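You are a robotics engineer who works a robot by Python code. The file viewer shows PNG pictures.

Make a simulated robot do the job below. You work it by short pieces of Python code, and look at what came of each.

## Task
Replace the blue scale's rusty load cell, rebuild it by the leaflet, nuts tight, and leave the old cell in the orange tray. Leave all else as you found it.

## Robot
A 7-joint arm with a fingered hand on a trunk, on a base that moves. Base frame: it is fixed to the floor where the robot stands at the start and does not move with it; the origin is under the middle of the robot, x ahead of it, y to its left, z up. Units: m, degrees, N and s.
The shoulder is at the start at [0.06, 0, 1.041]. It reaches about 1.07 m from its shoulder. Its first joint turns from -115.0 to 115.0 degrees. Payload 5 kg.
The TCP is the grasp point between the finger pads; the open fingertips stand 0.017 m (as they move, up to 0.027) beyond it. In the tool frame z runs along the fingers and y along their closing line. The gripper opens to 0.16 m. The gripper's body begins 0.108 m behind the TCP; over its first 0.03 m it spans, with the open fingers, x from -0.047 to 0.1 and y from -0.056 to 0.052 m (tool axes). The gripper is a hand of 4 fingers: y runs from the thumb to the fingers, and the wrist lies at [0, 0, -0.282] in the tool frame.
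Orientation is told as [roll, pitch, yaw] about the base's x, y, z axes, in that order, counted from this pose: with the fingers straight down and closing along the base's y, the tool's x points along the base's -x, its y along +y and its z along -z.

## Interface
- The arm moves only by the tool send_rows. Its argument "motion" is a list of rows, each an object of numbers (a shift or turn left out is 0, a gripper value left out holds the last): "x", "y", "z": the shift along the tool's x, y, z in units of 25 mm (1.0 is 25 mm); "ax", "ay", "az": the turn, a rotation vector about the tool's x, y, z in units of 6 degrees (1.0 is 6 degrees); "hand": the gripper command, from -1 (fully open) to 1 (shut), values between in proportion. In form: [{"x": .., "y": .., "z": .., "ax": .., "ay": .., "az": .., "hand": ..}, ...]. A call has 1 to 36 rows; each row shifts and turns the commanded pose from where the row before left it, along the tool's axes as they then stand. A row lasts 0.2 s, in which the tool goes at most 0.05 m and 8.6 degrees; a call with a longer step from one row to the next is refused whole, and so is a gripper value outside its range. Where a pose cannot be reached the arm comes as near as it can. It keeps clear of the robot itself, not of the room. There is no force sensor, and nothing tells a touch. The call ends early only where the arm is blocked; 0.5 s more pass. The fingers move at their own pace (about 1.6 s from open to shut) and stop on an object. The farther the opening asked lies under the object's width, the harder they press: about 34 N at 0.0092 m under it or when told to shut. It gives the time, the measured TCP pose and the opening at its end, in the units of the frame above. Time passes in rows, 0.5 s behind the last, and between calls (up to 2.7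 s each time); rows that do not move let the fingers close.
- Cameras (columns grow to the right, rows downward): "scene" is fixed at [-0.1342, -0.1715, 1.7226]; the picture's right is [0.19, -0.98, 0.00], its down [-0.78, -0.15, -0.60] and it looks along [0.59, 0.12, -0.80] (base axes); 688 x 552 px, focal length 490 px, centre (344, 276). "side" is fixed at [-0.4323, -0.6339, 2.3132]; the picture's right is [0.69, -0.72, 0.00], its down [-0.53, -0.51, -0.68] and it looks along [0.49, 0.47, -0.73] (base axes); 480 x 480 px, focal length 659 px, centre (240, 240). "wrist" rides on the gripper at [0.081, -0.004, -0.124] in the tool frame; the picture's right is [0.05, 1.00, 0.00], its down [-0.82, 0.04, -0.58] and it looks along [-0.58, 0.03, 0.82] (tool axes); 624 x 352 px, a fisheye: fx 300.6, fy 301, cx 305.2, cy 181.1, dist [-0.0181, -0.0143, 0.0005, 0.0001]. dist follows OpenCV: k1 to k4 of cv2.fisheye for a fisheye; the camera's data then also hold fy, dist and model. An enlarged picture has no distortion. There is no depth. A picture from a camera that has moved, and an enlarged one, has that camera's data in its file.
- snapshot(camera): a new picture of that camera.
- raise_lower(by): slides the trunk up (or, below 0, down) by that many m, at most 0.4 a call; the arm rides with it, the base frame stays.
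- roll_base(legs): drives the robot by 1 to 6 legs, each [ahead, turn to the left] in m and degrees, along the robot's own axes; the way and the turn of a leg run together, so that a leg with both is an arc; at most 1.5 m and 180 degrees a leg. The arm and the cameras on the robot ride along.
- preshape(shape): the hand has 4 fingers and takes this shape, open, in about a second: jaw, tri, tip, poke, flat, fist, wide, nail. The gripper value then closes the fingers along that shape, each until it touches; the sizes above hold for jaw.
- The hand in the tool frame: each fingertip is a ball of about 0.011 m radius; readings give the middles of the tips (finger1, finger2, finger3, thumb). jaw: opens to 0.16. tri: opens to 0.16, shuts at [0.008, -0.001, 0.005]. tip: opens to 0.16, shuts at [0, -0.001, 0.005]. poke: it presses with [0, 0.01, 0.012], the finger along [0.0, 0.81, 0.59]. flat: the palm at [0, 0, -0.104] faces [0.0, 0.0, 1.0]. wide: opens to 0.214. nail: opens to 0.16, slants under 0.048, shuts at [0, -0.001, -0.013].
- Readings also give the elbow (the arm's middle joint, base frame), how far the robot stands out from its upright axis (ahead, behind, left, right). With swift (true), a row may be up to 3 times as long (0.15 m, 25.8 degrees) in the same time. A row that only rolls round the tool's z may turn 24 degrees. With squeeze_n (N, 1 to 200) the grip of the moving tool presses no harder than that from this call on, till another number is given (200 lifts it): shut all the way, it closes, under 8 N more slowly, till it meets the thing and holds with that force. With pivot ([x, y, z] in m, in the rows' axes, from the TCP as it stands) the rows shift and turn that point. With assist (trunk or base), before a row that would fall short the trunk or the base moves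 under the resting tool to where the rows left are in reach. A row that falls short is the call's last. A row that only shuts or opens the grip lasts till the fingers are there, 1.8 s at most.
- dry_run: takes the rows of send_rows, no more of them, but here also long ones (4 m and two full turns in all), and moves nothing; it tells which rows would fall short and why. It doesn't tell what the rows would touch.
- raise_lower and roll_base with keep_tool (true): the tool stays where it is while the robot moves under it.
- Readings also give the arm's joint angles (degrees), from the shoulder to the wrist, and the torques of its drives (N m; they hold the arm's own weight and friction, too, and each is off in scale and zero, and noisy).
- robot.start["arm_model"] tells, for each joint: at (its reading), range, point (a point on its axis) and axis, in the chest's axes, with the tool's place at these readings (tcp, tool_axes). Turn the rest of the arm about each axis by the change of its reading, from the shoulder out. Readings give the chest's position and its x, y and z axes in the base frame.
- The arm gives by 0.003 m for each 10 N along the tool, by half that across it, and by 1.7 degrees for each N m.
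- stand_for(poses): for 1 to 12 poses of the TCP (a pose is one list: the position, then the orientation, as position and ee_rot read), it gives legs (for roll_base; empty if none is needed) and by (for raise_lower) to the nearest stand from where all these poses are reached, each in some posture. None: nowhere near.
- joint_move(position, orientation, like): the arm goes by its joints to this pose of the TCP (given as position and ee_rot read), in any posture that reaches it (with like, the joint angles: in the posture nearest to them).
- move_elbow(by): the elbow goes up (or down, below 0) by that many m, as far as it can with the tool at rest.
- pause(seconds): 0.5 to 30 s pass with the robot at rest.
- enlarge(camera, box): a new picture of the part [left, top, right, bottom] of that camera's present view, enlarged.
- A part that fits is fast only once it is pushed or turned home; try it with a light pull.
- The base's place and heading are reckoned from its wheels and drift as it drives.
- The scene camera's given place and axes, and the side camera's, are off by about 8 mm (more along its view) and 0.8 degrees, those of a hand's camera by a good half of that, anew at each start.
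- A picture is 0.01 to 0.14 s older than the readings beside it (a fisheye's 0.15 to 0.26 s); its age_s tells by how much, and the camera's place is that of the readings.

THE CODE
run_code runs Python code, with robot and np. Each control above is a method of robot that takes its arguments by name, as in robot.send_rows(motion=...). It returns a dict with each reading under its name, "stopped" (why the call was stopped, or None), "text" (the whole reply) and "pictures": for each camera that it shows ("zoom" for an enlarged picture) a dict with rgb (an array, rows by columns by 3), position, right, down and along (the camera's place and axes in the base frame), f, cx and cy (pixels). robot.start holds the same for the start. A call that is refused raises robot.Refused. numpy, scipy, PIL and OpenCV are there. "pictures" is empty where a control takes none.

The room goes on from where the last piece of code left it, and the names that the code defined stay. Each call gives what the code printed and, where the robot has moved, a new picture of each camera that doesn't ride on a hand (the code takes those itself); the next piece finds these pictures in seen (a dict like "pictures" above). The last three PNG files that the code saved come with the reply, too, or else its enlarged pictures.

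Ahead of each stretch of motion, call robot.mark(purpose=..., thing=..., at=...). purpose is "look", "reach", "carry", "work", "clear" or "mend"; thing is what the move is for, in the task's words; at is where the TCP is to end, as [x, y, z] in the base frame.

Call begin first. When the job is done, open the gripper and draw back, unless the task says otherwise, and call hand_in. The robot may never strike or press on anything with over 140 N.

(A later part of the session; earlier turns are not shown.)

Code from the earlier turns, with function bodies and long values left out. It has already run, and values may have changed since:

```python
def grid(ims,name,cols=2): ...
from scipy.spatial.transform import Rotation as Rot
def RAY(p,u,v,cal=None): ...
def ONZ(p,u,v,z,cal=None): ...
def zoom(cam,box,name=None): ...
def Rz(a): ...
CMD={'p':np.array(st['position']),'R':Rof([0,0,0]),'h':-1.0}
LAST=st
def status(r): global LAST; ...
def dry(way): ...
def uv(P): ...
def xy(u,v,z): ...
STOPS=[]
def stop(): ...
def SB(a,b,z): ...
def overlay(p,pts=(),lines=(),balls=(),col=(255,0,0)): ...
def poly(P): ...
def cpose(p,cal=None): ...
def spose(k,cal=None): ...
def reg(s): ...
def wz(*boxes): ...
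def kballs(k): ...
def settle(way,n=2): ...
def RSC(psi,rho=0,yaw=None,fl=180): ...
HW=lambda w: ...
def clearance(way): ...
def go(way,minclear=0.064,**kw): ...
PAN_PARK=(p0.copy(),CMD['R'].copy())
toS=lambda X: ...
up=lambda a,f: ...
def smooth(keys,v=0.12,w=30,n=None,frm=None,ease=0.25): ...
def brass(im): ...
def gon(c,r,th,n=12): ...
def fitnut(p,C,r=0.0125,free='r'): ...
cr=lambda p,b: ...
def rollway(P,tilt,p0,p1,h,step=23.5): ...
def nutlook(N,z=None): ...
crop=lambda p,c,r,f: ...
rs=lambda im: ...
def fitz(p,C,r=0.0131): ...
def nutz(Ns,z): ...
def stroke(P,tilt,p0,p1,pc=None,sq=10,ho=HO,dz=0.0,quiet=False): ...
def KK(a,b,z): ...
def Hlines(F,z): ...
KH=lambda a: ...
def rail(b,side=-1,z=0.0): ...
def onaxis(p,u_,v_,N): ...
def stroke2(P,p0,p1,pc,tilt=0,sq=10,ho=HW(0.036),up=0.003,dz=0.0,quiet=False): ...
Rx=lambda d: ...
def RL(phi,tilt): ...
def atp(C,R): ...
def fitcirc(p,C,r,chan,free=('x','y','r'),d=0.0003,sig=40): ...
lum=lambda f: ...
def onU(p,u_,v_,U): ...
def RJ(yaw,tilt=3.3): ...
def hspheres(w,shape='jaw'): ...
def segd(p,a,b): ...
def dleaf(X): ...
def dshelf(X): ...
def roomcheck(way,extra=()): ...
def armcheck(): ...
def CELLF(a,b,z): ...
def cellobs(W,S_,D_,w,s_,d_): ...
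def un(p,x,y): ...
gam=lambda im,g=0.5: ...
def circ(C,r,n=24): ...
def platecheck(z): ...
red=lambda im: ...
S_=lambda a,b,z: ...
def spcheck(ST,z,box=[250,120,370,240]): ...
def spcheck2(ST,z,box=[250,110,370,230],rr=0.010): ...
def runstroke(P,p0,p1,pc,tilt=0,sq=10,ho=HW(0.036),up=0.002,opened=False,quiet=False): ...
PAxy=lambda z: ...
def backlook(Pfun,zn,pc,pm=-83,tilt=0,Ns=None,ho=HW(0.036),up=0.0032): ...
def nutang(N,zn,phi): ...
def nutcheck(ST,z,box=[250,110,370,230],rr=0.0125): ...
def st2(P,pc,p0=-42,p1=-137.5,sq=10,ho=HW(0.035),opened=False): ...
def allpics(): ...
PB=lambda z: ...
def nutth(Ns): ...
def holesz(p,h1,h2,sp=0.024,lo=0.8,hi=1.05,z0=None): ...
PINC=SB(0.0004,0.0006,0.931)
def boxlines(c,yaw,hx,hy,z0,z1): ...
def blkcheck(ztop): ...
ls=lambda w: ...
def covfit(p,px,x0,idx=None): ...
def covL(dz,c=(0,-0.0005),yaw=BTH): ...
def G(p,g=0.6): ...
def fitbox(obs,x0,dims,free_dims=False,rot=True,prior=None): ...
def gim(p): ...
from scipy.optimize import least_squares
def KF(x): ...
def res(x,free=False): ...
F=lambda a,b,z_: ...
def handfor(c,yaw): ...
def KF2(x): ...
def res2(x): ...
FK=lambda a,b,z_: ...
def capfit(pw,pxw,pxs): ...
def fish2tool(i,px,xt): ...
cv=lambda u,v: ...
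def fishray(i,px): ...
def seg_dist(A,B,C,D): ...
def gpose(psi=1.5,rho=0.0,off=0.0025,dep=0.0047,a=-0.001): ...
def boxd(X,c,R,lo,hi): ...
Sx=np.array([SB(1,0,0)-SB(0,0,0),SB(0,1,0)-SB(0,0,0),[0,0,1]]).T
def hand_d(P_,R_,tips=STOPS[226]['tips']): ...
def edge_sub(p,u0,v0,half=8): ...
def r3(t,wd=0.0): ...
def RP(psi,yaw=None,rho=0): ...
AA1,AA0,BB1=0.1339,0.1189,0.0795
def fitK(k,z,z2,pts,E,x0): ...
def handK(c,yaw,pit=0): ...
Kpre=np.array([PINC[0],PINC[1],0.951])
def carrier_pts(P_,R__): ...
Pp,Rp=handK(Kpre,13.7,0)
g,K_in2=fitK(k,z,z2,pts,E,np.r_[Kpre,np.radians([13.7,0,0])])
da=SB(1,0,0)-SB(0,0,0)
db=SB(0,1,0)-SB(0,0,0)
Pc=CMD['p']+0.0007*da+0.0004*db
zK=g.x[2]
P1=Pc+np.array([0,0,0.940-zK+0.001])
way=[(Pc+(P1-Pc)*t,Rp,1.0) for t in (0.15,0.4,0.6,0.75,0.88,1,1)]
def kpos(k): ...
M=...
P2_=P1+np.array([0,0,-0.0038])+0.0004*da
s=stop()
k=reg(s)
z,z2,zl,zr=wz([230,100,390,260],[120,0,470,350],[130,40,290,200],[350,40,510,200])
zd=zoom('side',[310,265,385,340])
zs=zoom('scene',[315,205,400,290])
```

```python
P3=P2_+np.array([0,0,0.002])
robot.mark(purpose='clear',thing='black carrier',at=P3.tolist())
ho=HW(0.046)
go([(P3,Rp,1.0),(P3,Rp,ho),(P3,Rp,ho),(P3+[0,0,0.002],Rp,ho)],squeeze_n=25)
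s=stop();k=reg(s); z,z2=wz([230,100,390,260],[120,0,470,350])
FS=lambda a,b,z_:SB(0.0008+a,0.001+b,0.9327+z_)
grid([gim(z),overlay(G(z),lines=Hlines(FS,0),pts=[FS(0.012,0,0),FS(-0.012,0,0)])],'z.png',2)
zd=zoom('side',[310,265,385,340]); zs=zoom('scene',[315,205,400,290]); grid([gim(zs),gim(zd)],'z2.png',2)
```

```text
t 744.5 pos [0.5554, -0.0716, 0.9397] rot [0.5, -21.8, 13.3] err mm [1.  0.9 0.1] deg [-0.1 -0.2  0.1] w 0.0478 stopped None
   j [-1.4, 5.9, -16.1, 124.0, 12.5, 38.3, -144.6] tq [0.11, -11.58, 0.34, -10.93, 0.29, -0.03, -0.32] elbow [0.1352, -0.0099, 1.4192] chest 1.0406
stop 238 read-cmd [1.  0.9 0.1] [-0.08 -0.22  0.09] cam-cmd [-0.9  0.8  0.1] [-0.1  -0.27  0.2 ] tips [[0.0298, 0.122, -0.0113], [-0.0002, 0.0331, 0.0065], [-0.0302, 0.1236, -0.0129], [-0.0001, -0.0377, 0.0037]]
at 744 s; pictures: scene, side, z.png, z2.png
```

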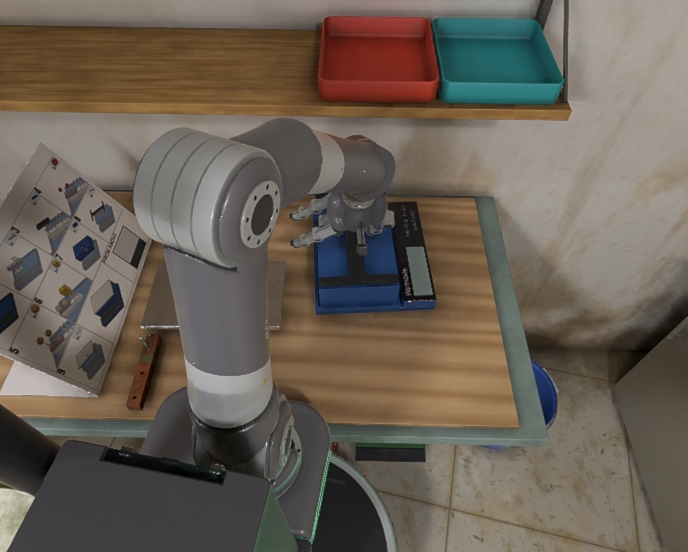

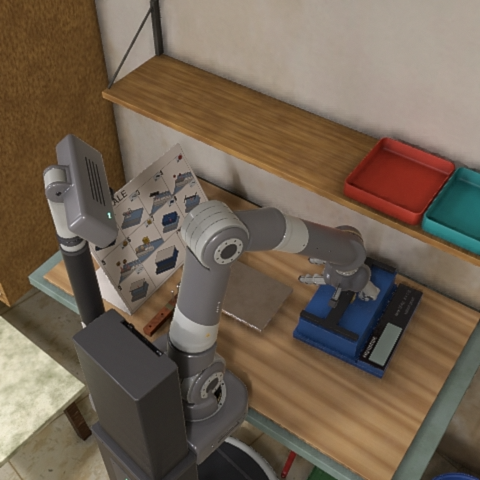

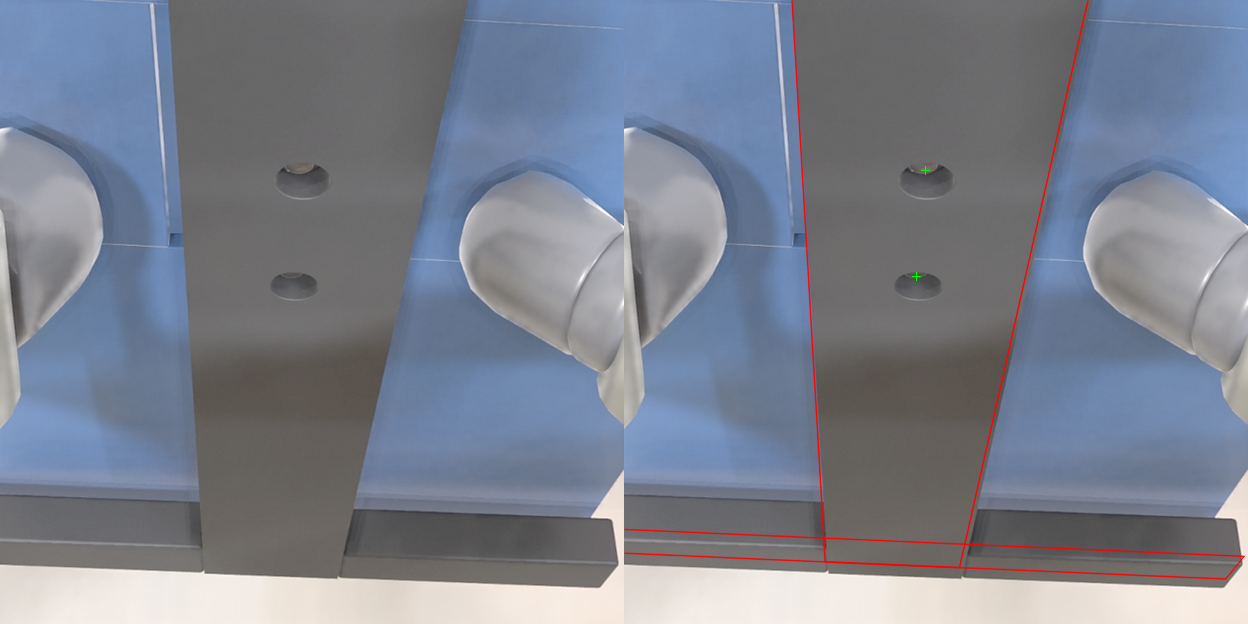

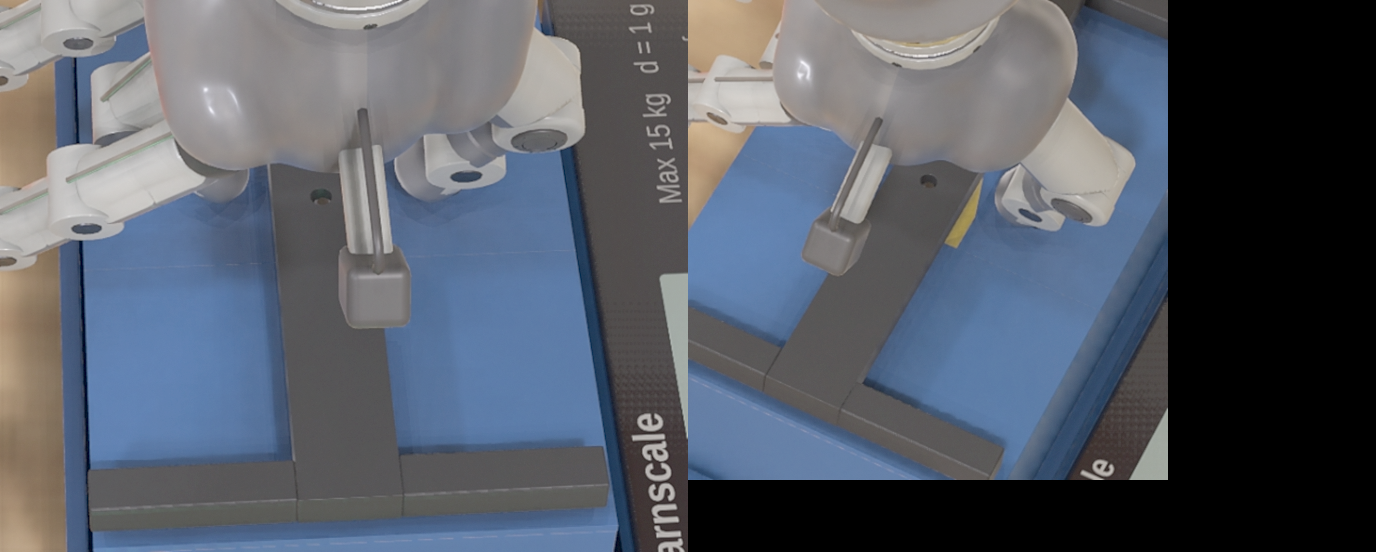

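```python
E=[]
for v0,ul,ur in [(10,169,466),(60,172,454),(110,175,442),(370,190,385),(420,193,373),(470,197,361)]:
    E.append((-0.016,(edge_sub(z,ul,v0),v0+0.5))); E.append((0.016,(edge_sub(z,ur,v0,6),v0+0.5)))
pts=[(z,(-0.012,0,0),(302,181),2),(z,(0.012,0,0),(294,286),2),(z,(AA1,-0.016,0),(205,573),0.7),(z,(AA1,0.016,0),(338,577),0.7),(z,(AA1,BB1,0),(601,587),0.5),(z,(AA0,BB1,0),(618,565),0.5),(z,(AA0,BB1,-0.012),(611,519),0.5)]
g,_=fitK(k,z,z2,pts,E,np.r_[Kpre[:2],0.933,np.radians([13.7,0,0])]); print(toS(g.x[:3])); KSEAT=g.x.copy()
for i in range(8,34):
    r=STOPS[i]['r']; print(i,r['shape'],r['clock'],'w',r['gripper_width'],r['position'],r['ee_rot'],r['fingertips'],r['joint torques'][1],r['joint torques'][3])
print(PAN_PARK)
```

```text
K [ 0.5564 -0.0721  0.9341] [14.11 -0.   -0.04] in hand [ 0.0004 -0.0009  0.0059] rms 0.49
[0.0013 0.0013 0.9341]
8 wide 18.1 w 0.1544 [0.5, -0.0948, 0.9486] [-2.8, 4.7, -166.6] [[0.0305, 0.0803, 0.0075], [-0.0006, 0.0796, 0.0088], [-0.0296, 0.0796, 0.009], [0.0, -0.0783, 0.0084]] -4.91 -2.09
9 wide 19.7 w 0.193 [0.499, -0.0902, 0.9423] [0.1, 4.3, -166.2] [[0.03, 0.1073, -0.0039], [0.0005, 0.1073, -0.004], [-0.03, 0.1072, -0.0034], [-0.0001, -0.109, -0.0065]] -11.32 -10.67
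10 wide 23.0 w 0.1698 [0.5347, -0.0754, 0.9318] [-0.1, 13.2, -166.1] [[0.0307, 0.0938, 0.0041], [0.0005, 0.0948, 0.0042], [-0.0299, 0.0956, 0.0048], [-0.0001, -0.0981, 0.001]] -10.67 -9.89
11 wide 24.1 w 0.1684 [0.5363, -0.0757, 0.9357] [-0.1, 13.0, -166.2] [[0.0307, 0.0938, 0.0041], [-0.0003, 0.094, 0.0034], [-0.0299, 0.0956, 0.0048], [0.0007, -0.0964, 0.0022]] -11.83 -11.53
12 wide 25.1 w 0.1643 [0.5355, -0.077, 0.942] [-0.8, 13.0, -166.3] [[0.0297, 0.0919, 0.0045], [0.0001, 0.0927, 0.0044], [-0.0299, 0.0931, 0.005], [-0.0003, -0.0951, 0.003]] -9.88 -9.92
13 wide 28.3 w 0.1923 [0.5596, -0.0672, 0.9272] [0.2, 17.6, -166.1] [[0.0303, 0.1067, -0.0049], [0.0003, 0.107, -0.0047], [-0.03, 0.1076, -0.0038], [0.0007, -0.1086, -0.0065]] -12.42 -10.48
14 wide 31.6 w 0.1654 [0.5596, -0.0675, 0.9307] [0.3, 17.8, -166.0] [[0.0298, 0.093, 0.0041], [-0.0001, 0.0942, 0.0031], [-0.03, 0.0947, 0.003], [0.0004, -0.0973, 0.0005]] -12.65 -12.35
15 wide 33.1 w 0.1517 [0.5629, -0.0754, 0.9461] [-2.5, 18.1, -167.3] [[0.0294, 0.0828, 0.0065], [0.0001, 0.0836, 0.0072], [-0.0298, 0.0839, 0.0069], [0.0001, -0.0841, 0.007]] -4.57 -0.63
16 wide 35.0 w 0.1923 [0.5608, -0.068, 0.9339] [0.1, 18.0, -166.1] [[0.0302, 0.1068, -0.0038], [0.0006, 0.1071, -0.0027], [-0.0301, 0.107, -0.0042], [0.0003, -0.1081, -0.006]] -12.21 -10.79
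17 wide 38.1 w 0.1558 [0.5582, -0.0722, 0.9276] [2.5, 17.3, -165.8] [[0.03, 0.0916, 0.0048], [-0.0007, 0.0932, 0.0053], [-0.0305, 0.0925, 0.0032], [0.0002, -0.0997, -0.0001]] -10.51 -10.0
18 wide 40.0 w 0.1619 [0.5591, -0.0717, 0.9338] [2.7, 17.4, -165.6] [[0.0301, 0.0909, 0.0064], [0.0002, 0.0931, 0.0049], [-0.0298, 0.0935, 0.0036], [0.0002, -0.0997, -0.0001]] -13.62 -12.69
19 wide 41.7 w 0.1518 [0.5581, -0.0666, 0.9515] [4.7, 17.2, -164.5] [[0.0296, 0.0629, 0.0109], [-0.0002, 0.0698, 0.0095], [-0.0301, 0.0861, 0.0071], [0.0002, -0.0844, 0.0069]] -6.63 -9.79
20 wide 43.7 w 0.194 [0.5604, -0.0733, 0.938] [2.7, 17.4, -165.8] [[0.0295, 0.1058, -0.0041], [-0.0001, 0.1075, -0.0044], [-0.0297, 0.1076, -0.004], [0.0001, -0.1101, -0.0066]] -11.57 -11.06
21 wide 45.9 w 0.1915 [0.5227, 0.1168, 0.9748] [0.0, 17.1, -170.9] [[0.0307, 0.1074, -0.0039], [-0.0001, 0.1075, -0.0044], [-0.0297, 0.1076, -0.004], [0.0, -0.1092, -0.0063]] -8.47 -11.07
22 jaw 49.9 w 0.0291 [0.5416, 0.1387, 0.9284] [15.7, -0.2, -80.7] [[0.0299, 0.023, 0.0057], [0.0001, 0.023, 0.0066], [-0.0302, 0.023, 0.0064], [0.0002, -0.0248, 0.0026]] -10.51 -11.35
23 jaw 51.8 w 0.025 [0.5607, 0.1534, 0.863] [20.1, 0.0, -80.9] [[0.03, 0.0243, 0.0054], [0.0004, 0.0229, 0.0074], [-0.0309, 0.0234, 0.0062], [0.0003, -0.0248, 0.0042]] -14.32 -9.2
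24 jaw 55.4 w 0.0031 [0.3299, 0.1811, 0.8613] [0.1, -0.2, -80.9] [[0.0297, 0.0112, 0.0055], [-0.0003, 0.0122, 0.0075], [-0.03, 0.0123, 0.0057], [0.0007, -0.0141, 0.0037]] -4.38 -8.62
25 wide 59.6 w 0.2101 [0.3931, 0.1453, 0.9739] [0.1, 0.0, -80.9] [[0.0304, 0.1179, -0.0102], [0.0004, 0.1189, -0.0114], [-0.0302, 0.1184, -0.0113], [-0.0003, -0.1192, -0.0149]] -3.86 -11.02
26 wide 63.1 w 0.1934 [0.5589, -0.0736, 0.9618] [1.5, 17.2, -165.9] [[0.0292, 0.1075, -0.0049], [0.0, 0.1086, -0.0049], [-0.0303, 0.1083, -0.0047], [-0.0007, -0.1104, -0.0066]] -11.95 -10.84
27 wide 67.3 w 0.166 [0.5617, -0.0752, 0.9314] [1.3, 17.1, -166.2] [[0.0305, 0.0927, 0.0037], [0.0007, 0.0948, 0.0044], [-0.0303, 0.0952, 0.0026], [-0.0003, -0.0971, 0.0018]] -13.2 -13.05
28 wide 70.0 w 0.1649 [0.5615, -0.0744, 0.9438] [1.3, 17.2, -166.2] [[0.0299, 0.093, 0.0047], [0.0007, 0.0948, 0.0044], [-0.0304, 0.0962, 0.0018], [-0.0009, -0.0971, -0.0002]] -13.79 -13.56
29 wide 76.7 w 0.1609 [0.3927, 0.1905, 0.879] [1.9, 15.8, -79.8] [[0.03, 0.0915, 0.0043], [0.0, 0.0933, 0.0044], [-0.0303, 0.0952, 0.0018], [0.0003, -0.0976, 0.0]] -8.16 -10.26
30 wide 80.2 w 0.1978 [0.3939, 0.1926, 0.8595] [1.8, 17.4, -79.7] [[0.0305, 0.109, -0.0058], [0.0001, 0.1098, -0.0077], [-0.0303, 0.1102, -0.007], [0.0004, -0.1113, -0.0089]] -7.96 -8.52
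31 tip 85.9 w 0.055 [0.5526, -0.0739, 0.9759] [-0.2, 16.7, -166.3] [[0.0305, 0.1216, -0.0125], [-0.0004, 0.0381, 0.0073], [-0.0309, 0.1217, -0.0115], [0.0004, -0.041, 0.005]] -11.2 -11.07
32 tip 88.1 w 0.0282 [0.5539, -0.0737, 0.9385] [-0.4, 16.6, -166.2] [[0.0305, 0.1251, -0.015], [-0.0001, 0.0265, 0.0073], [-0.0302, 0.1251, -0.0151], [-0.0006, -0.0278, 0.0037]] -11.03 -10.1
33 tip 90.0 w 0.0264 [0.555, -0.0741, 0.9691] [-0.3, 16.7, -166.2] [[0.0299, 0.0998, 0.0032], [0.0001, 0.0235, 0.0062], [-0.0301, 0.0943, 0.0037], [0.0005, -0.0253, 0.0033]] -11.06 -12.38
(array([0.39407853, 0.19388978, 0.86052594]), array([[-0.17468313,  0.9844351 , -0.01932181],
       [ 0.93941209,  0.17250801,  0.29621936],
       [ 0.2949419 ,  0.03359338, -0.95492448]]))
at 744 s; pictures: none, as the robot has not moved
```

```python
PANC=xy(0.4158,0.1245,0.869); PYAW=100.7
Rpan=RSC(17,-1.8,PYAW)
ax2=np.array([np.cos(np.radians(PYAW)),np.sin(np.radians(PYAW)),0])
Pab=PANC+0.002*ax2+np.array([0,0,0.058])
def midR(Ra,Rb,t): return Ra@Rot.from_rotvec(t*Rot.from_matrix(Ra.T@Rb).as_rotvec()).as_matrix()
P_a=CMD['p']+np.array([0,0,0.027])-0.006*da
keys=[(P_a,Rp,ho),(xy(0.475,-0.06,0.985),midR(Rp,Rpan,0.38),0.0),(xy(0.425,0.075,0.965),midR(Rp,Rpan,0.85),-0.85),(Pab,Rpan,-1.0)]
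way=smooth(keys,v=0.15,w=38)
print(len(way),clearance(way),np.round(Rot.from_matrix(Rp.T@Rpan).as_rotvec(degrees=True),1))
def tips_h(h):
    w_=0.08*(1-h)/2+0.012
    return np.array([[0.03,0.123,-0.013],[0,w_,0.008],[-0.03,0.123,-0.013],[0,-w_,0.008]])
print([round(min(boxd(P_+R_@t,SB(0,0,0),Sx,(-0.14,-0.082,0.8),(0.14,0.082,0.934)) for t in tips_h(h_)),3) for P_,R_,h_ in way])
r=dry(way)
if 'every row' in r['text']:
    robot.mark(purpose='reach',thing='steel pan',at=Pab.tolist())
    go(way,squeeze_n=200)
    r=robot.preshape(shape='wide'); CMD['h']=-1; status(r)
    s=stop();k=reg(s); z,z2=wz([60,0,560,352],[120,0,470,350])
    def panlines(c,yaw,hx=0.14,hy=0.085):
        R=Rz(np.radians(yaw)); return poly([c+R@np.array([a*hx,b*hy,0]) for a,b in((1,1),(1,-1),(-1,-1),(-1,1))])
    grid([overlay(z,lines=panlines(PANC,PYAW)),overlay(z2,lines=panlines(PANC,PYAW))],'z.png',2)
    zd=zoom('side',[290,250,430,390]); zs=zoom('scene',[295,180,455,320]); grid([gim(zs),gim(zd)],'z2.png',2)
```

```text
19 0.09706373653504025 [ 2.8 27.8 93.9]
[np.float64(0.001), np.float64(0.013), np.float64(0.025), np.float64(0.029), np.float64(0.033), np.float64(0.035), np.float64(0.036), np.float64(0.035), np.float64(0.034), np.float64(0.039), np.float64(0.057), np.float64(0.08), np.float64(0.109), np.float64(0.141), np.float64(0.165), np.float64(0.169), np.float64(0.173), np.float64(0.176), np.float64(0.177)]
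every row is in reach
fingertips at the last pose, as now bent (base frame): [[0.505, 0.24, 0.952], [0.422, 0.201, 0.923], [0.517, 0.184, 0.936], [0.353, 0.187, 0.922]]
t 748.7 pos [0.3902, 0.1919, 0.9279] rot [2.1, 16.7, -78.5] err mm [ 0.7 -0.8  0.9] deg [-0.2 -0.3  0.2] w 0.16 stopped None
   j [-14.3, -0.8, 4.0, 132.3, 8.4, 54.3, -22.8] tq [-0.42, -8.66, 1.11, -10.32, 0.21, 0.19, -0.35] elbow [0.0908, 0.0078, 1.4288] chest 1.0407
t 749.6 pos [0.3905, 0.192, 0.928] rot [2.1, 16.7, -78.5] err mm [ 1.  -0.7  1. ] deg [-0.2 -0.3  0.2] w 0.2026 stopped None
   j [-14.3, -0.8, 4.0, 132.3, 8.4, 54.3, -22.8] tq [-0.47, -9.34, 0.8, -9.98, 0.27, 0.14, -0.34] elbow [0.0908, 0.0078, 1.4288] chest 1.0407
stop 239 read-cmd [ 1.  -0.7  1. ] [-0.24 -0.26  0.19] cam-cmd [1.7 0.9 0.3] [-0.23 -0.25  0.34] tips [[0.0304, 0.1177, -0.0114], [0.0, 0.1183, -0.0116], [-0.03, 0.117, -0.0078], [0.0005, -0.1177, -0.0152]]
at 750 s; pictures: scene, side, z.png, z2.png
```

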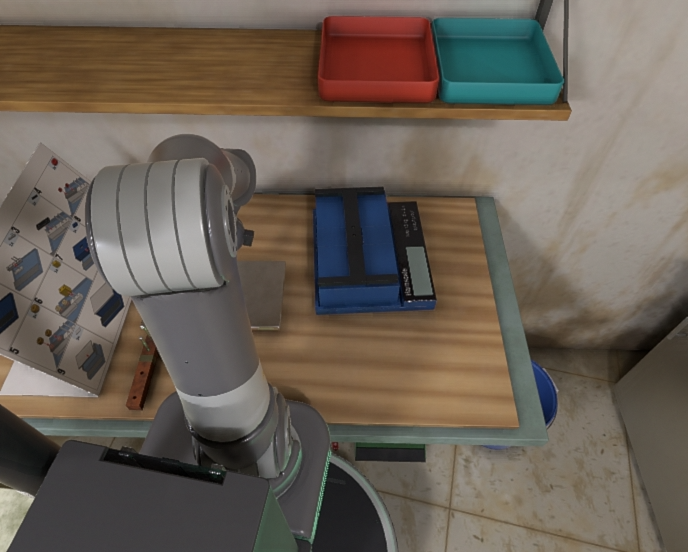

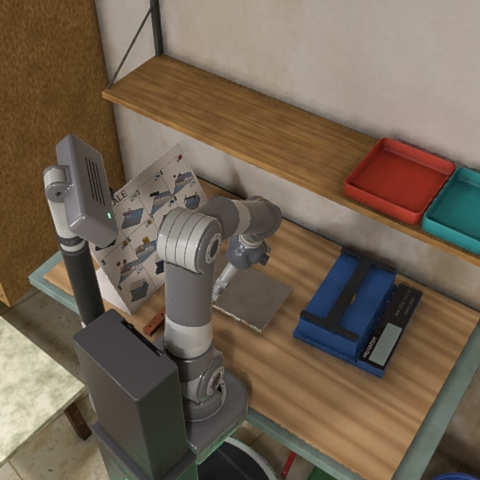

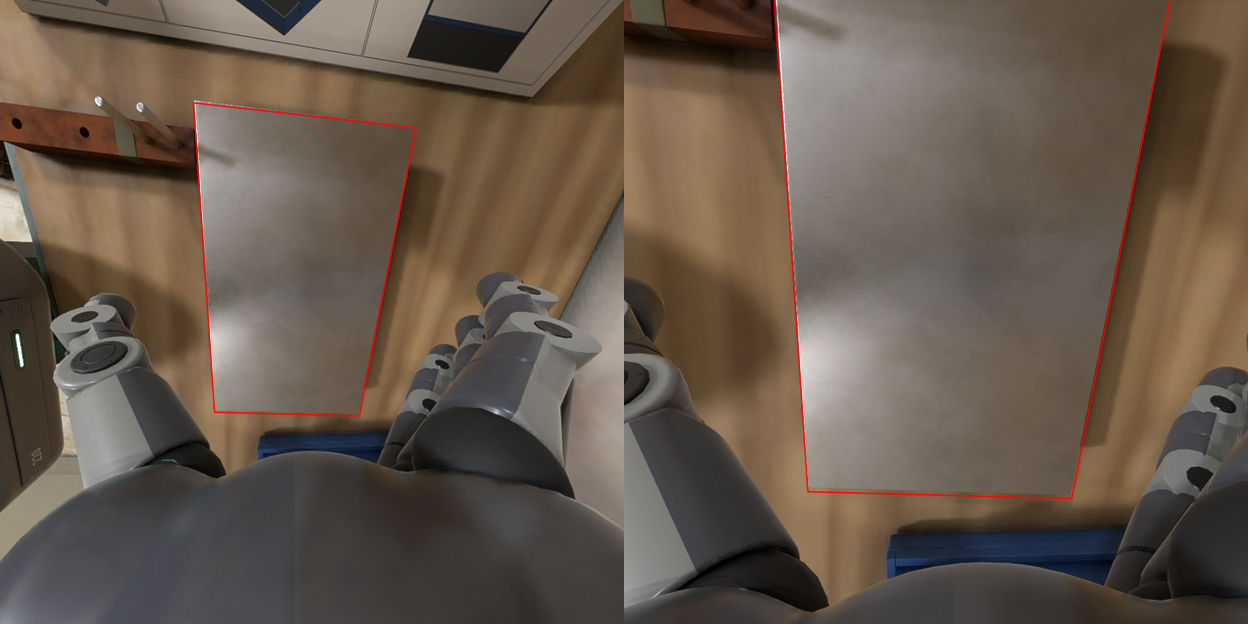

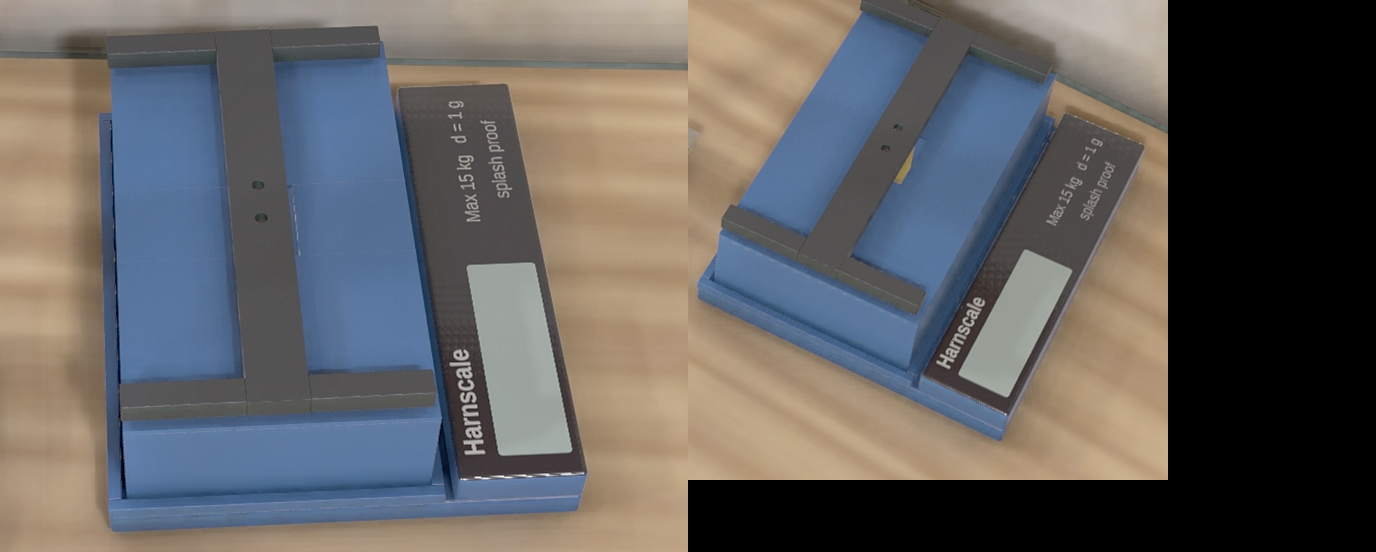

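```python
cs=[ONZ(z,*px,0.869) for px in [(194,100),(414,127)]]+[ONZ(z2,*px,0.869) for px in [(447,496),(184,490)]]
print([np.round(uv(c),4) for c in cs],np.round(uv(np.mean(cs,0)),4),np.linalg.norm(cs[0]-cs[1]),np.linalg.norm(cs[2]-cs[3]),np.linalg.norm(cs[0]-cs[3]))
PANC=np.mean(cs,0)*0.5+PANC*0.5
Pgp=PANC+0.002*ax2+np.array([-0.001,0,0]); Pgp[2]=0.8572
way=smooth([(Pgp+[0,0,0.03],Rpan,-0.86),(Pgp,Rpan,-0.82)],v=0.07)
robot.mark(purpose='reach',thing='steel pan',at=Pgp.tolist())
go(settle(way,1),squeeze_n=200)
s=stop();k=reg(s); z,zl,zr=wz([60,0,560,352],[20,90,180,250],[430,90,590,250])
print([np.round(uv(c),4) for c,_ in kballs(k)])
grid([overlay(z,lines=panlines(PANC,PYAW)),gim(zl),gim(zr)],'z.png',3)
```

```text
[array([0.3282, 0.2643, 0.869 ]), array([0.4958, 0.2668, 0.869 ]), array([ 0.503 , -0.0115,  0.869 ]), array([ 0.334, -0.016,  0.869])] [0.4153 0.1259 0.869 ] 0.16765662045221502 0.16906104498950292 0.2803142388688586
t 752.4 pos [0.3894, 0.1926, 0.8581] rot [2.1, 16.7, -78.4] err mm [ 1.3 -0.8  0.9] deg [-0.2 -0.3  0.3] w 0.1951 stopped None
   j [-14.0, 7.2, 4.6, 136.4, 17.2, 41.1, -25.9] tq [-0.52, -11.22, 1.09, -8.17, 0.14, 0.08, -0.3] elbow [0.1464, 0.0251, 1.4202] chest 1.0407
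stop 240 read-cmd [ 1.3 -0.8  0.9] [-0.24 -0.26  0.29] cam-cmd [0.1 1.6 1.1] [-0.33 -0.35  0.31] tips [[0.0302, 0.1085, -0.0052], [0.0005, 0.1077, -0.0049], [-0.0296, 0.1081, -0.0056], [0.0004, -0.1102, -0.0083]]
[array([0.5224, 0.1581, 0.8757]), array([0.5227, 0.1297, 0.8669]), array([0.5242, 0.1007, 0.8589]), array([0.3049, 0.1225, 0.8623])]
at 752 s; pictures: scene, side, z.png
```

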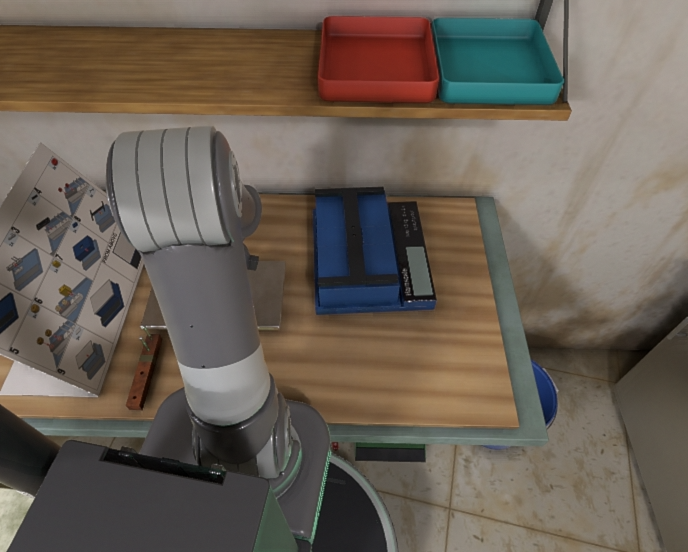

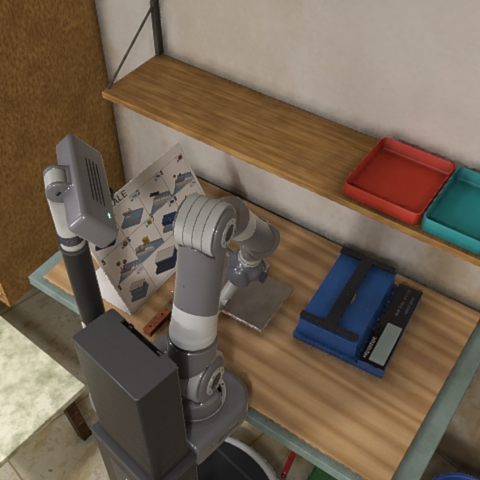

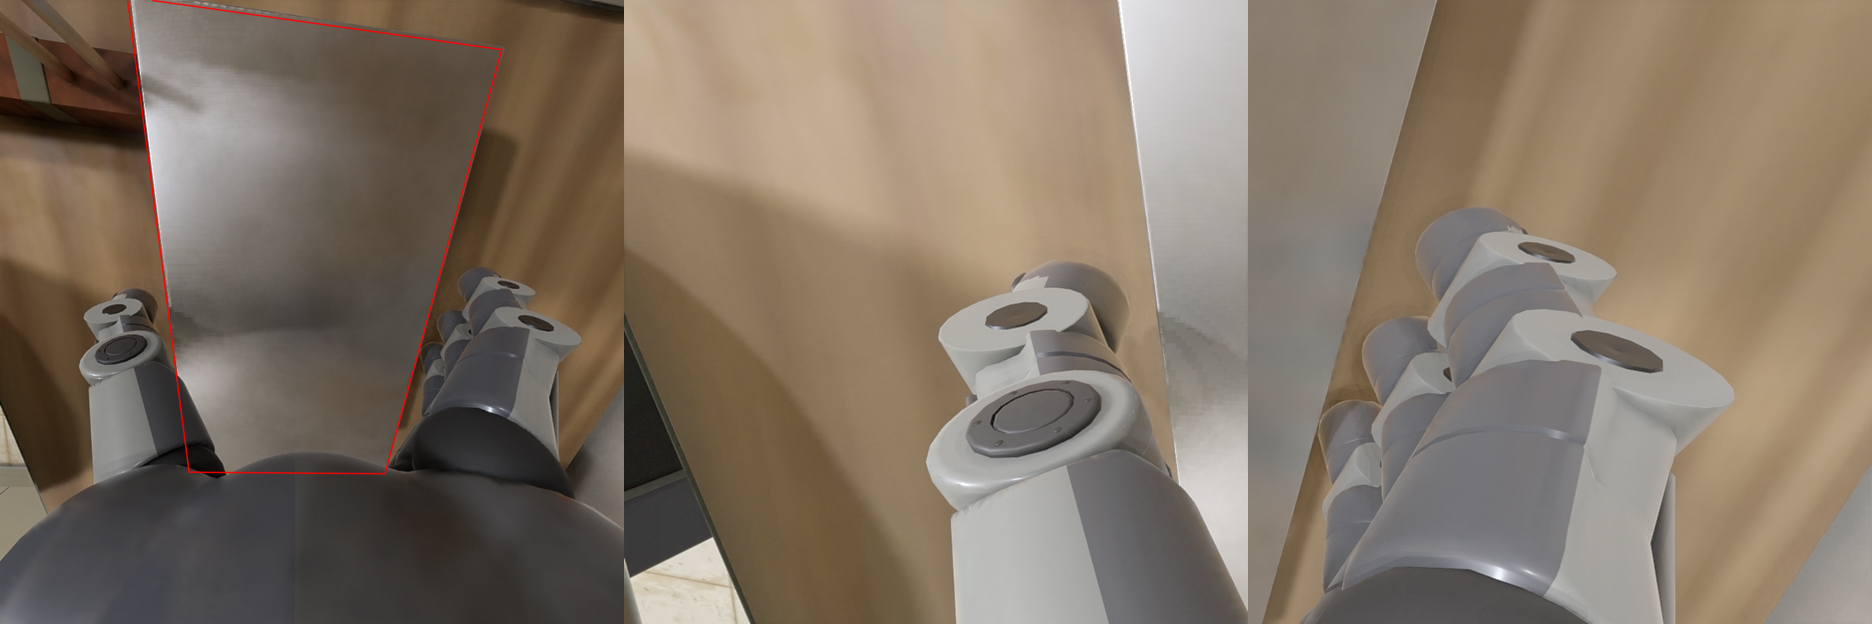

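```python
Pg2=Pgp+np.array([0.0005,0,-0.0013])
go([(Pg2,Rpan,-0.82)]+[(Pg2,Rpan,1.0)]*4,squeeze_n=200)
s=stop();k=reg(s); print([np.round(uv(c),4) for c,_ in kballs(k)]); zA=wz([60,0,560,352])[0]
Pl=Pg2+np.array([0,0,0.018])
robot.mark(purpose='carry',thing='steel pan',at=Pl.tolist())
way=[(Pg2+np.array([0,0,d]),Rpan,1.0) for d in np.linspace(0.0013,0.018,13)]
go(settle(way,1),squeeze_n=200)
s=stop();k=reg(s); z,zl,zr=wz([60,0,560,352],[20,90,180,250],[430,90,590,250])
print([np.round(uv(c),4) for c,_ in kballs(k)])
grid([zA['rgb'],z['rgb'],gim(zl),gim(zr)],'z.png',2)
```

```text
t 754.4 pos [0.389, 0.1923, 0.8593] rot [1.7, 16.5, -78.7] err mm [ 0.4 -1.1  3.4] deg [-0.5  0.1  0.1] w 0.1782 stopped None
   j [-14.2, 7.3, 4.5, 136.0, 16.5, 41.6, -25.4] tq [-0.82, -8.4, 0.76, -6.64, -0.23, 0.1, -0.39] elbow [0.1449, 0.0267, 1.4204] chest 1.0407
stop 241 read-cmd [ 0.4 -1.1  3.4] [-0.52  0.08  0.1 ] cam-cmd [0.7 0.7 3.2] [-0.46 -0.02  0.29] tips [[0.0299, 0.094, 0.0042], [0.0004, 0.0956, 0.002], [-0.0301, 0.0959, 0.002], [-0.0006, -0.0964, 0.0013]]
[array([0.5085, 0.1593, 0.8664]), array([0.5111, 0.1305, 0.8602]), array([0.5124, 0.1013, 0.8515]), array([0.3192, 0.1243, 0.8549])]
t 757.4 pos [0.3895, 0.1915, 0.8739] rot [2.1, 16.7, -78.4] err mm [ 0.9 -1.9  0. ] deg [-0.2 -0.3  0.3] w 0.1644 stopped None
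   j [-14.1, 5.1, 4.4, 135.6, 14.9, 44.2, -25.0] tq [0.05, -12.07, 0.86, -10.43, 0.38, 0.34, -0.37] elbow [0.1317, 0.0209, 1.4237] chest 1.0406
stop 242 read-cmd [ 0.9 -1.9  0. ] [-0.24 -0.26  0.29] cam-cmd [1.5 0.1 0.6] [-0.27 -0.29  0.31] tips [[0.0302, 0.0928, 0.0041], [-0.0003, 0.094, 0.0041], [-0.0306, 0.0962, 0.0033], [-0.0004, -0.0969, 0.0007]]
[array([0.5077, 0.1589, 0.8822]), array([0.51  , 0.1297, 0.8735]), array([0.5133, 0.1006, 0.8657]), array([0.3193, 0.1233, 0.87  ])]
at 757 s; pictures: scene, side, z.png
```

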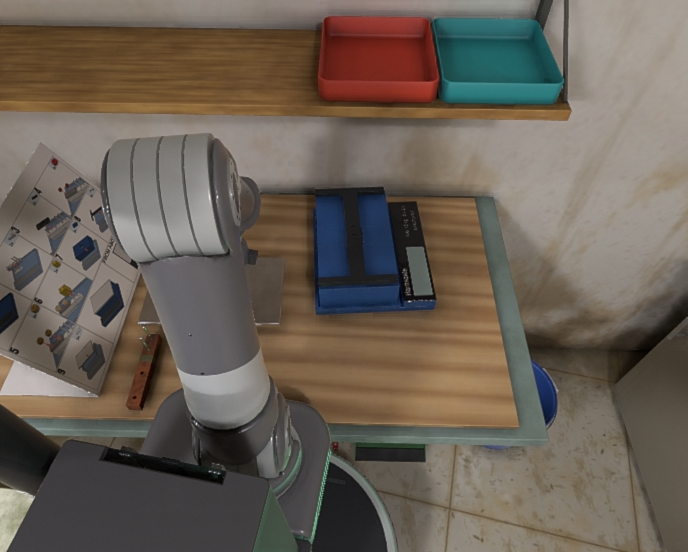

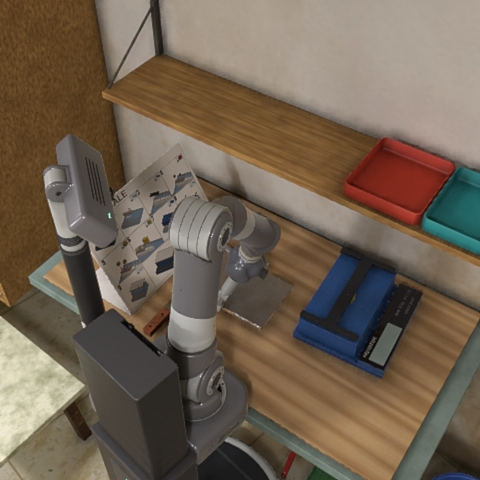

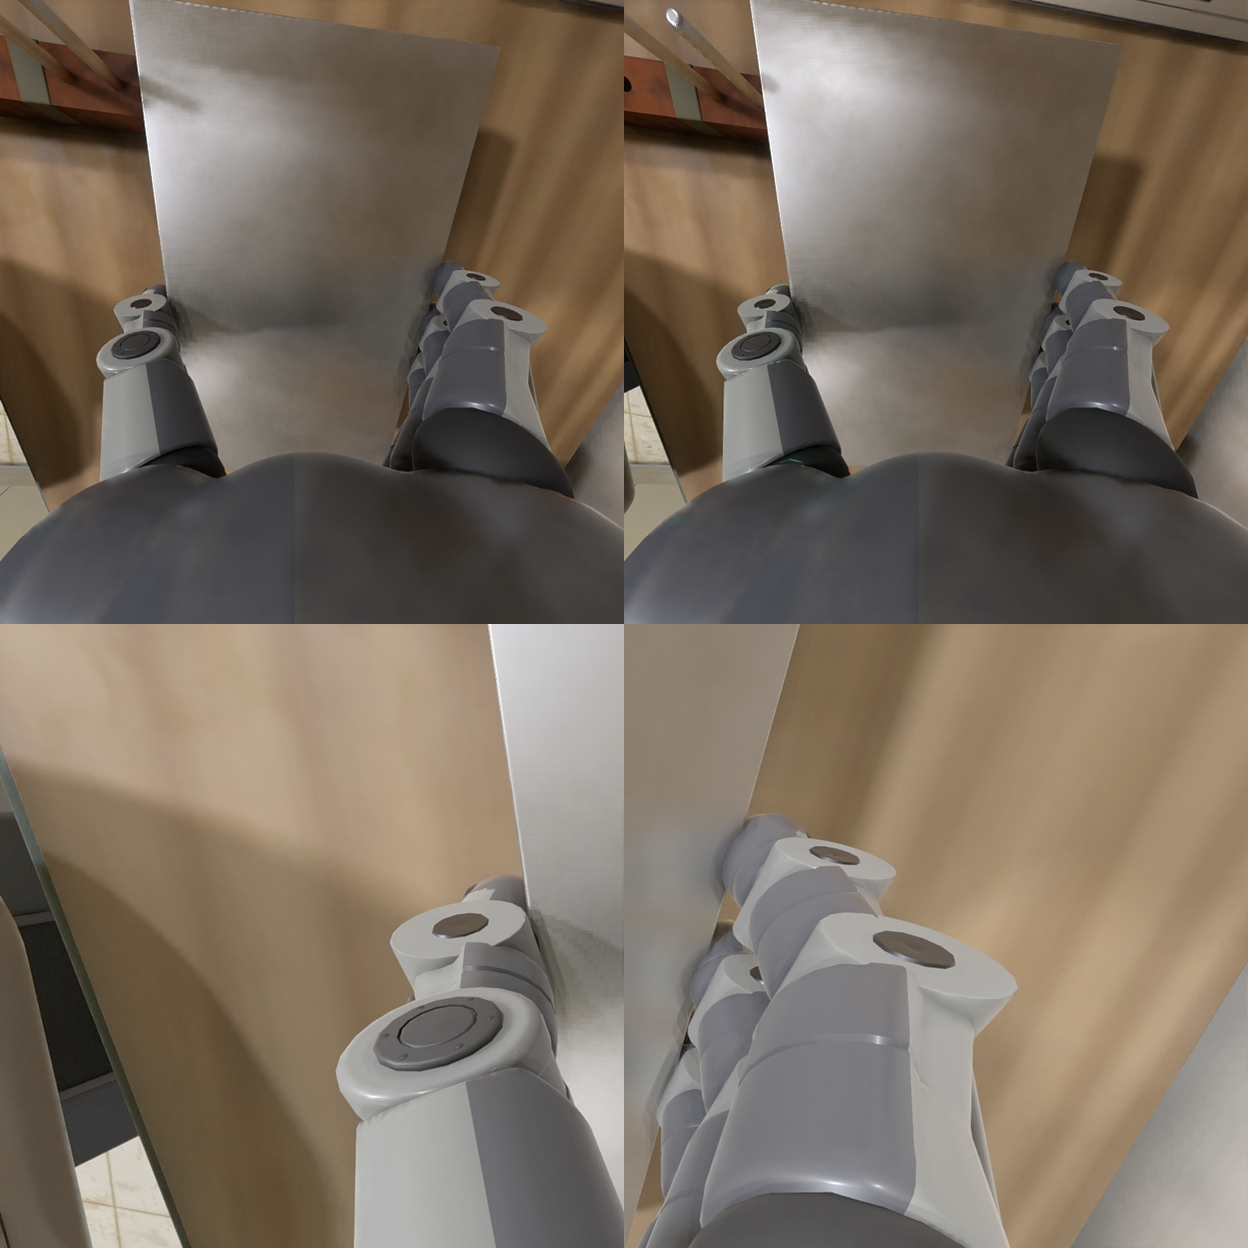

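```python
def panviews():
    return wz([80,0,280,160],[350,0,550,160],[150,230,300,340],[360,200,500,330])
pv=panviews(); zs=zoom('scene',[130,240,310,345]); zd=zoom('side',[205,250,305,345])
grid([gim(p) for p in pv],'z.png',2); grid([gim(zs),gim(zd)],'z2.png',2)
```

```text
at 757 s; pictures: z.png, z2.png
```

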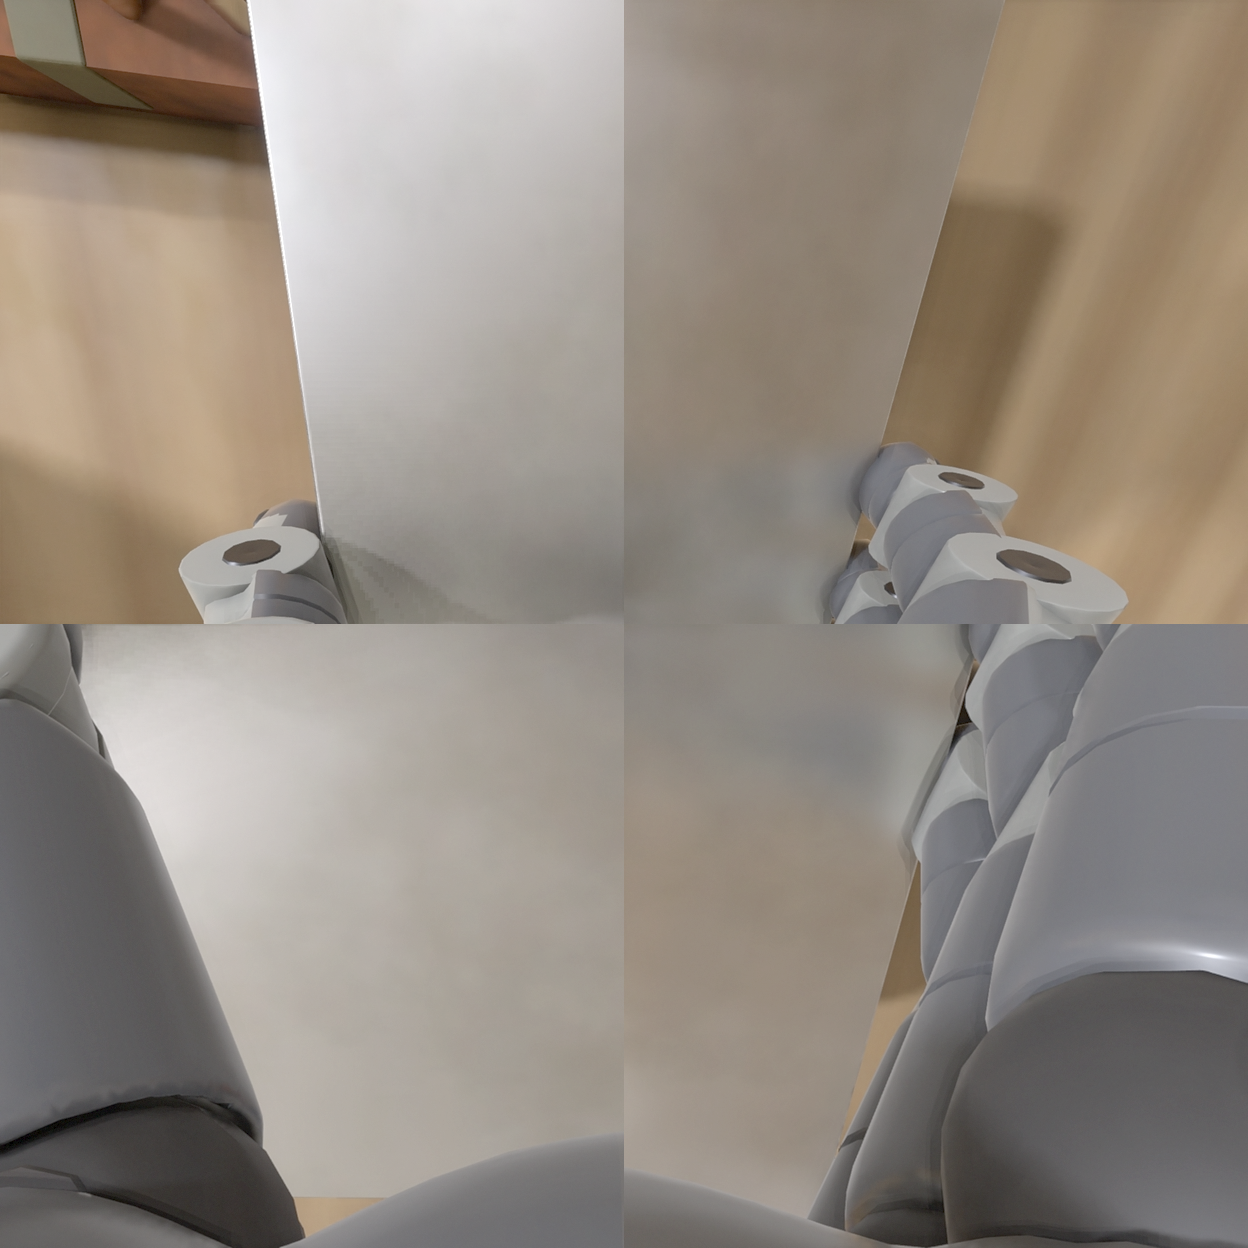

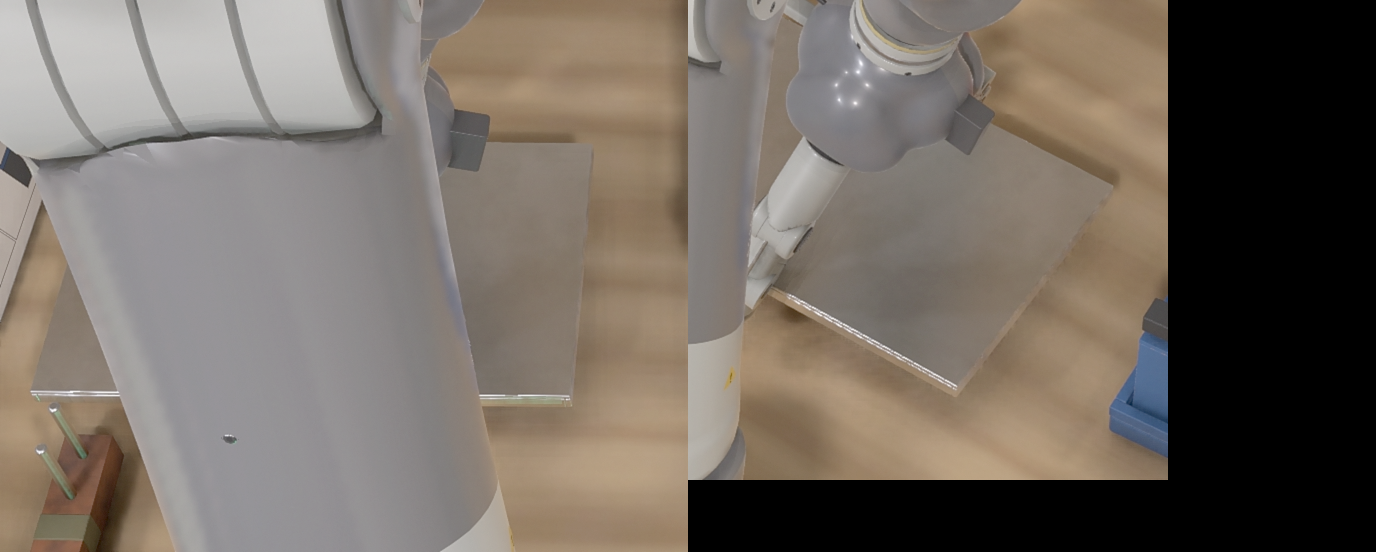

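```python
HX,HY=0.1402,0.0847
def fitP(k,ed,corner,x0):
    def r_(x):
        c,R=KF2(x); out=[]
        for p,side,px in ed:
            A,B={'L':((-0.1,HY,0),(0.1,HY,0)),'R':((-0.1,-HY,0),(0.1,-HY,0)),'N':((-HX,-0.08,0),(-HX,0.08,0)),'F':((HX,-0.08,0),(HX,0.08,0))}[side]
            o,d=RAY(p,*px); A=c+R@np.array(A);B=c+R@np.array(B); n=np.cross(d,B-A); n/=np.linalg.norm(n); out.append(1000*(A-o)@n)
        return np.array(out)
    g=least_squares(r_,x0,x_scale=np.r_[[0.001]*3,[0.01]*3]); c,R=KF2(g.x); ph,Rh=spose(k)
    print('pan',np.round(g.x[:3],4),np.round(np.degrees(g.x[3:]),2),'in hand',np.round(Rh.T@(c-ph),4),np.round(g.fun,2))
    return g,(Rh.T@(c-ph),Rh.T@R)
ed=[(pv[0],'L',(248,5)),(pv[0],'L',(284,270)),(pv[0],'L',(317,510)),(pv[1],'R',(379,3)),(pv[1],'R',(326,200)),(pv[1],'R',(258,440)),(pv[2],'N',(296,572)),(pv[2],'N',(380,574)),(pv[3],'R',(293,242)),(pv[3],'R',(217,521)),(z,'F',(497,45)),(z,'R',(497,45)),(z,'F',(176,2))]
g,P_in=fitP(k,ed,None,np.r_[PANC+[0,0,0.015],np.radians([100.7,0,0])])
c_,R_=KF2(g.x); print([np.round((c-c_)@R_,4) for c,_ in kballs(k)])
ph,Rh=spose(k); R_lv=Rz(np.radians(100.7)); print('if level:',np.round(Rh.T@(PANC+[0,0,0.015]-ph),4))
def handP(c,yaw):
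    R=Rz(np.radians(yaw))@P_in[1].T; return np.asarray(c)-R@P_in[0],R
PSEAT=np.r_[KSEAT[:2]*0.5+PINC[:2]*0.5,0.9366]; print(PSEAT,toS(PSEAT))
print(handP(PSEAT,13.9))
```

```text
pan [0.389  0.191  0.8826] [100.96  -0.93  -0.39] in hand [ 0.0011 -0.0008 -0.0084] [-0.1   0.17  0.42 -0.27 -0.55 -0.22 -0.29 -0.16 -0.07 -0.23  0.41  0.83
 -0.09]
[array([ 0.0315, -0.0936, -0.0015]), array([ 0.0022, -0.0951, -0.0097]), array([-0.0272, -0.0975, -0.0171]), array([ 0.0009,  0.0958, -0.0119])]
if level: [ 0.0019 -0.0002 -0.0097]
[ 0.55609519 -0.07251369  0.9366    ] [8.000e-04 9.000e-04 9.366e-01]
(array([ 0.55753043, -0.07318656,  0.92820358]), array([[ 0.93198563,  0.24159151,  0.27025233],
       [ 0.24010046, -0.9699607 ,  0.03908972],
       [ 0.27157789,  0.02845665, -0.96199567]]))
at 757 s; pictures: none, as the robot has not moved
```

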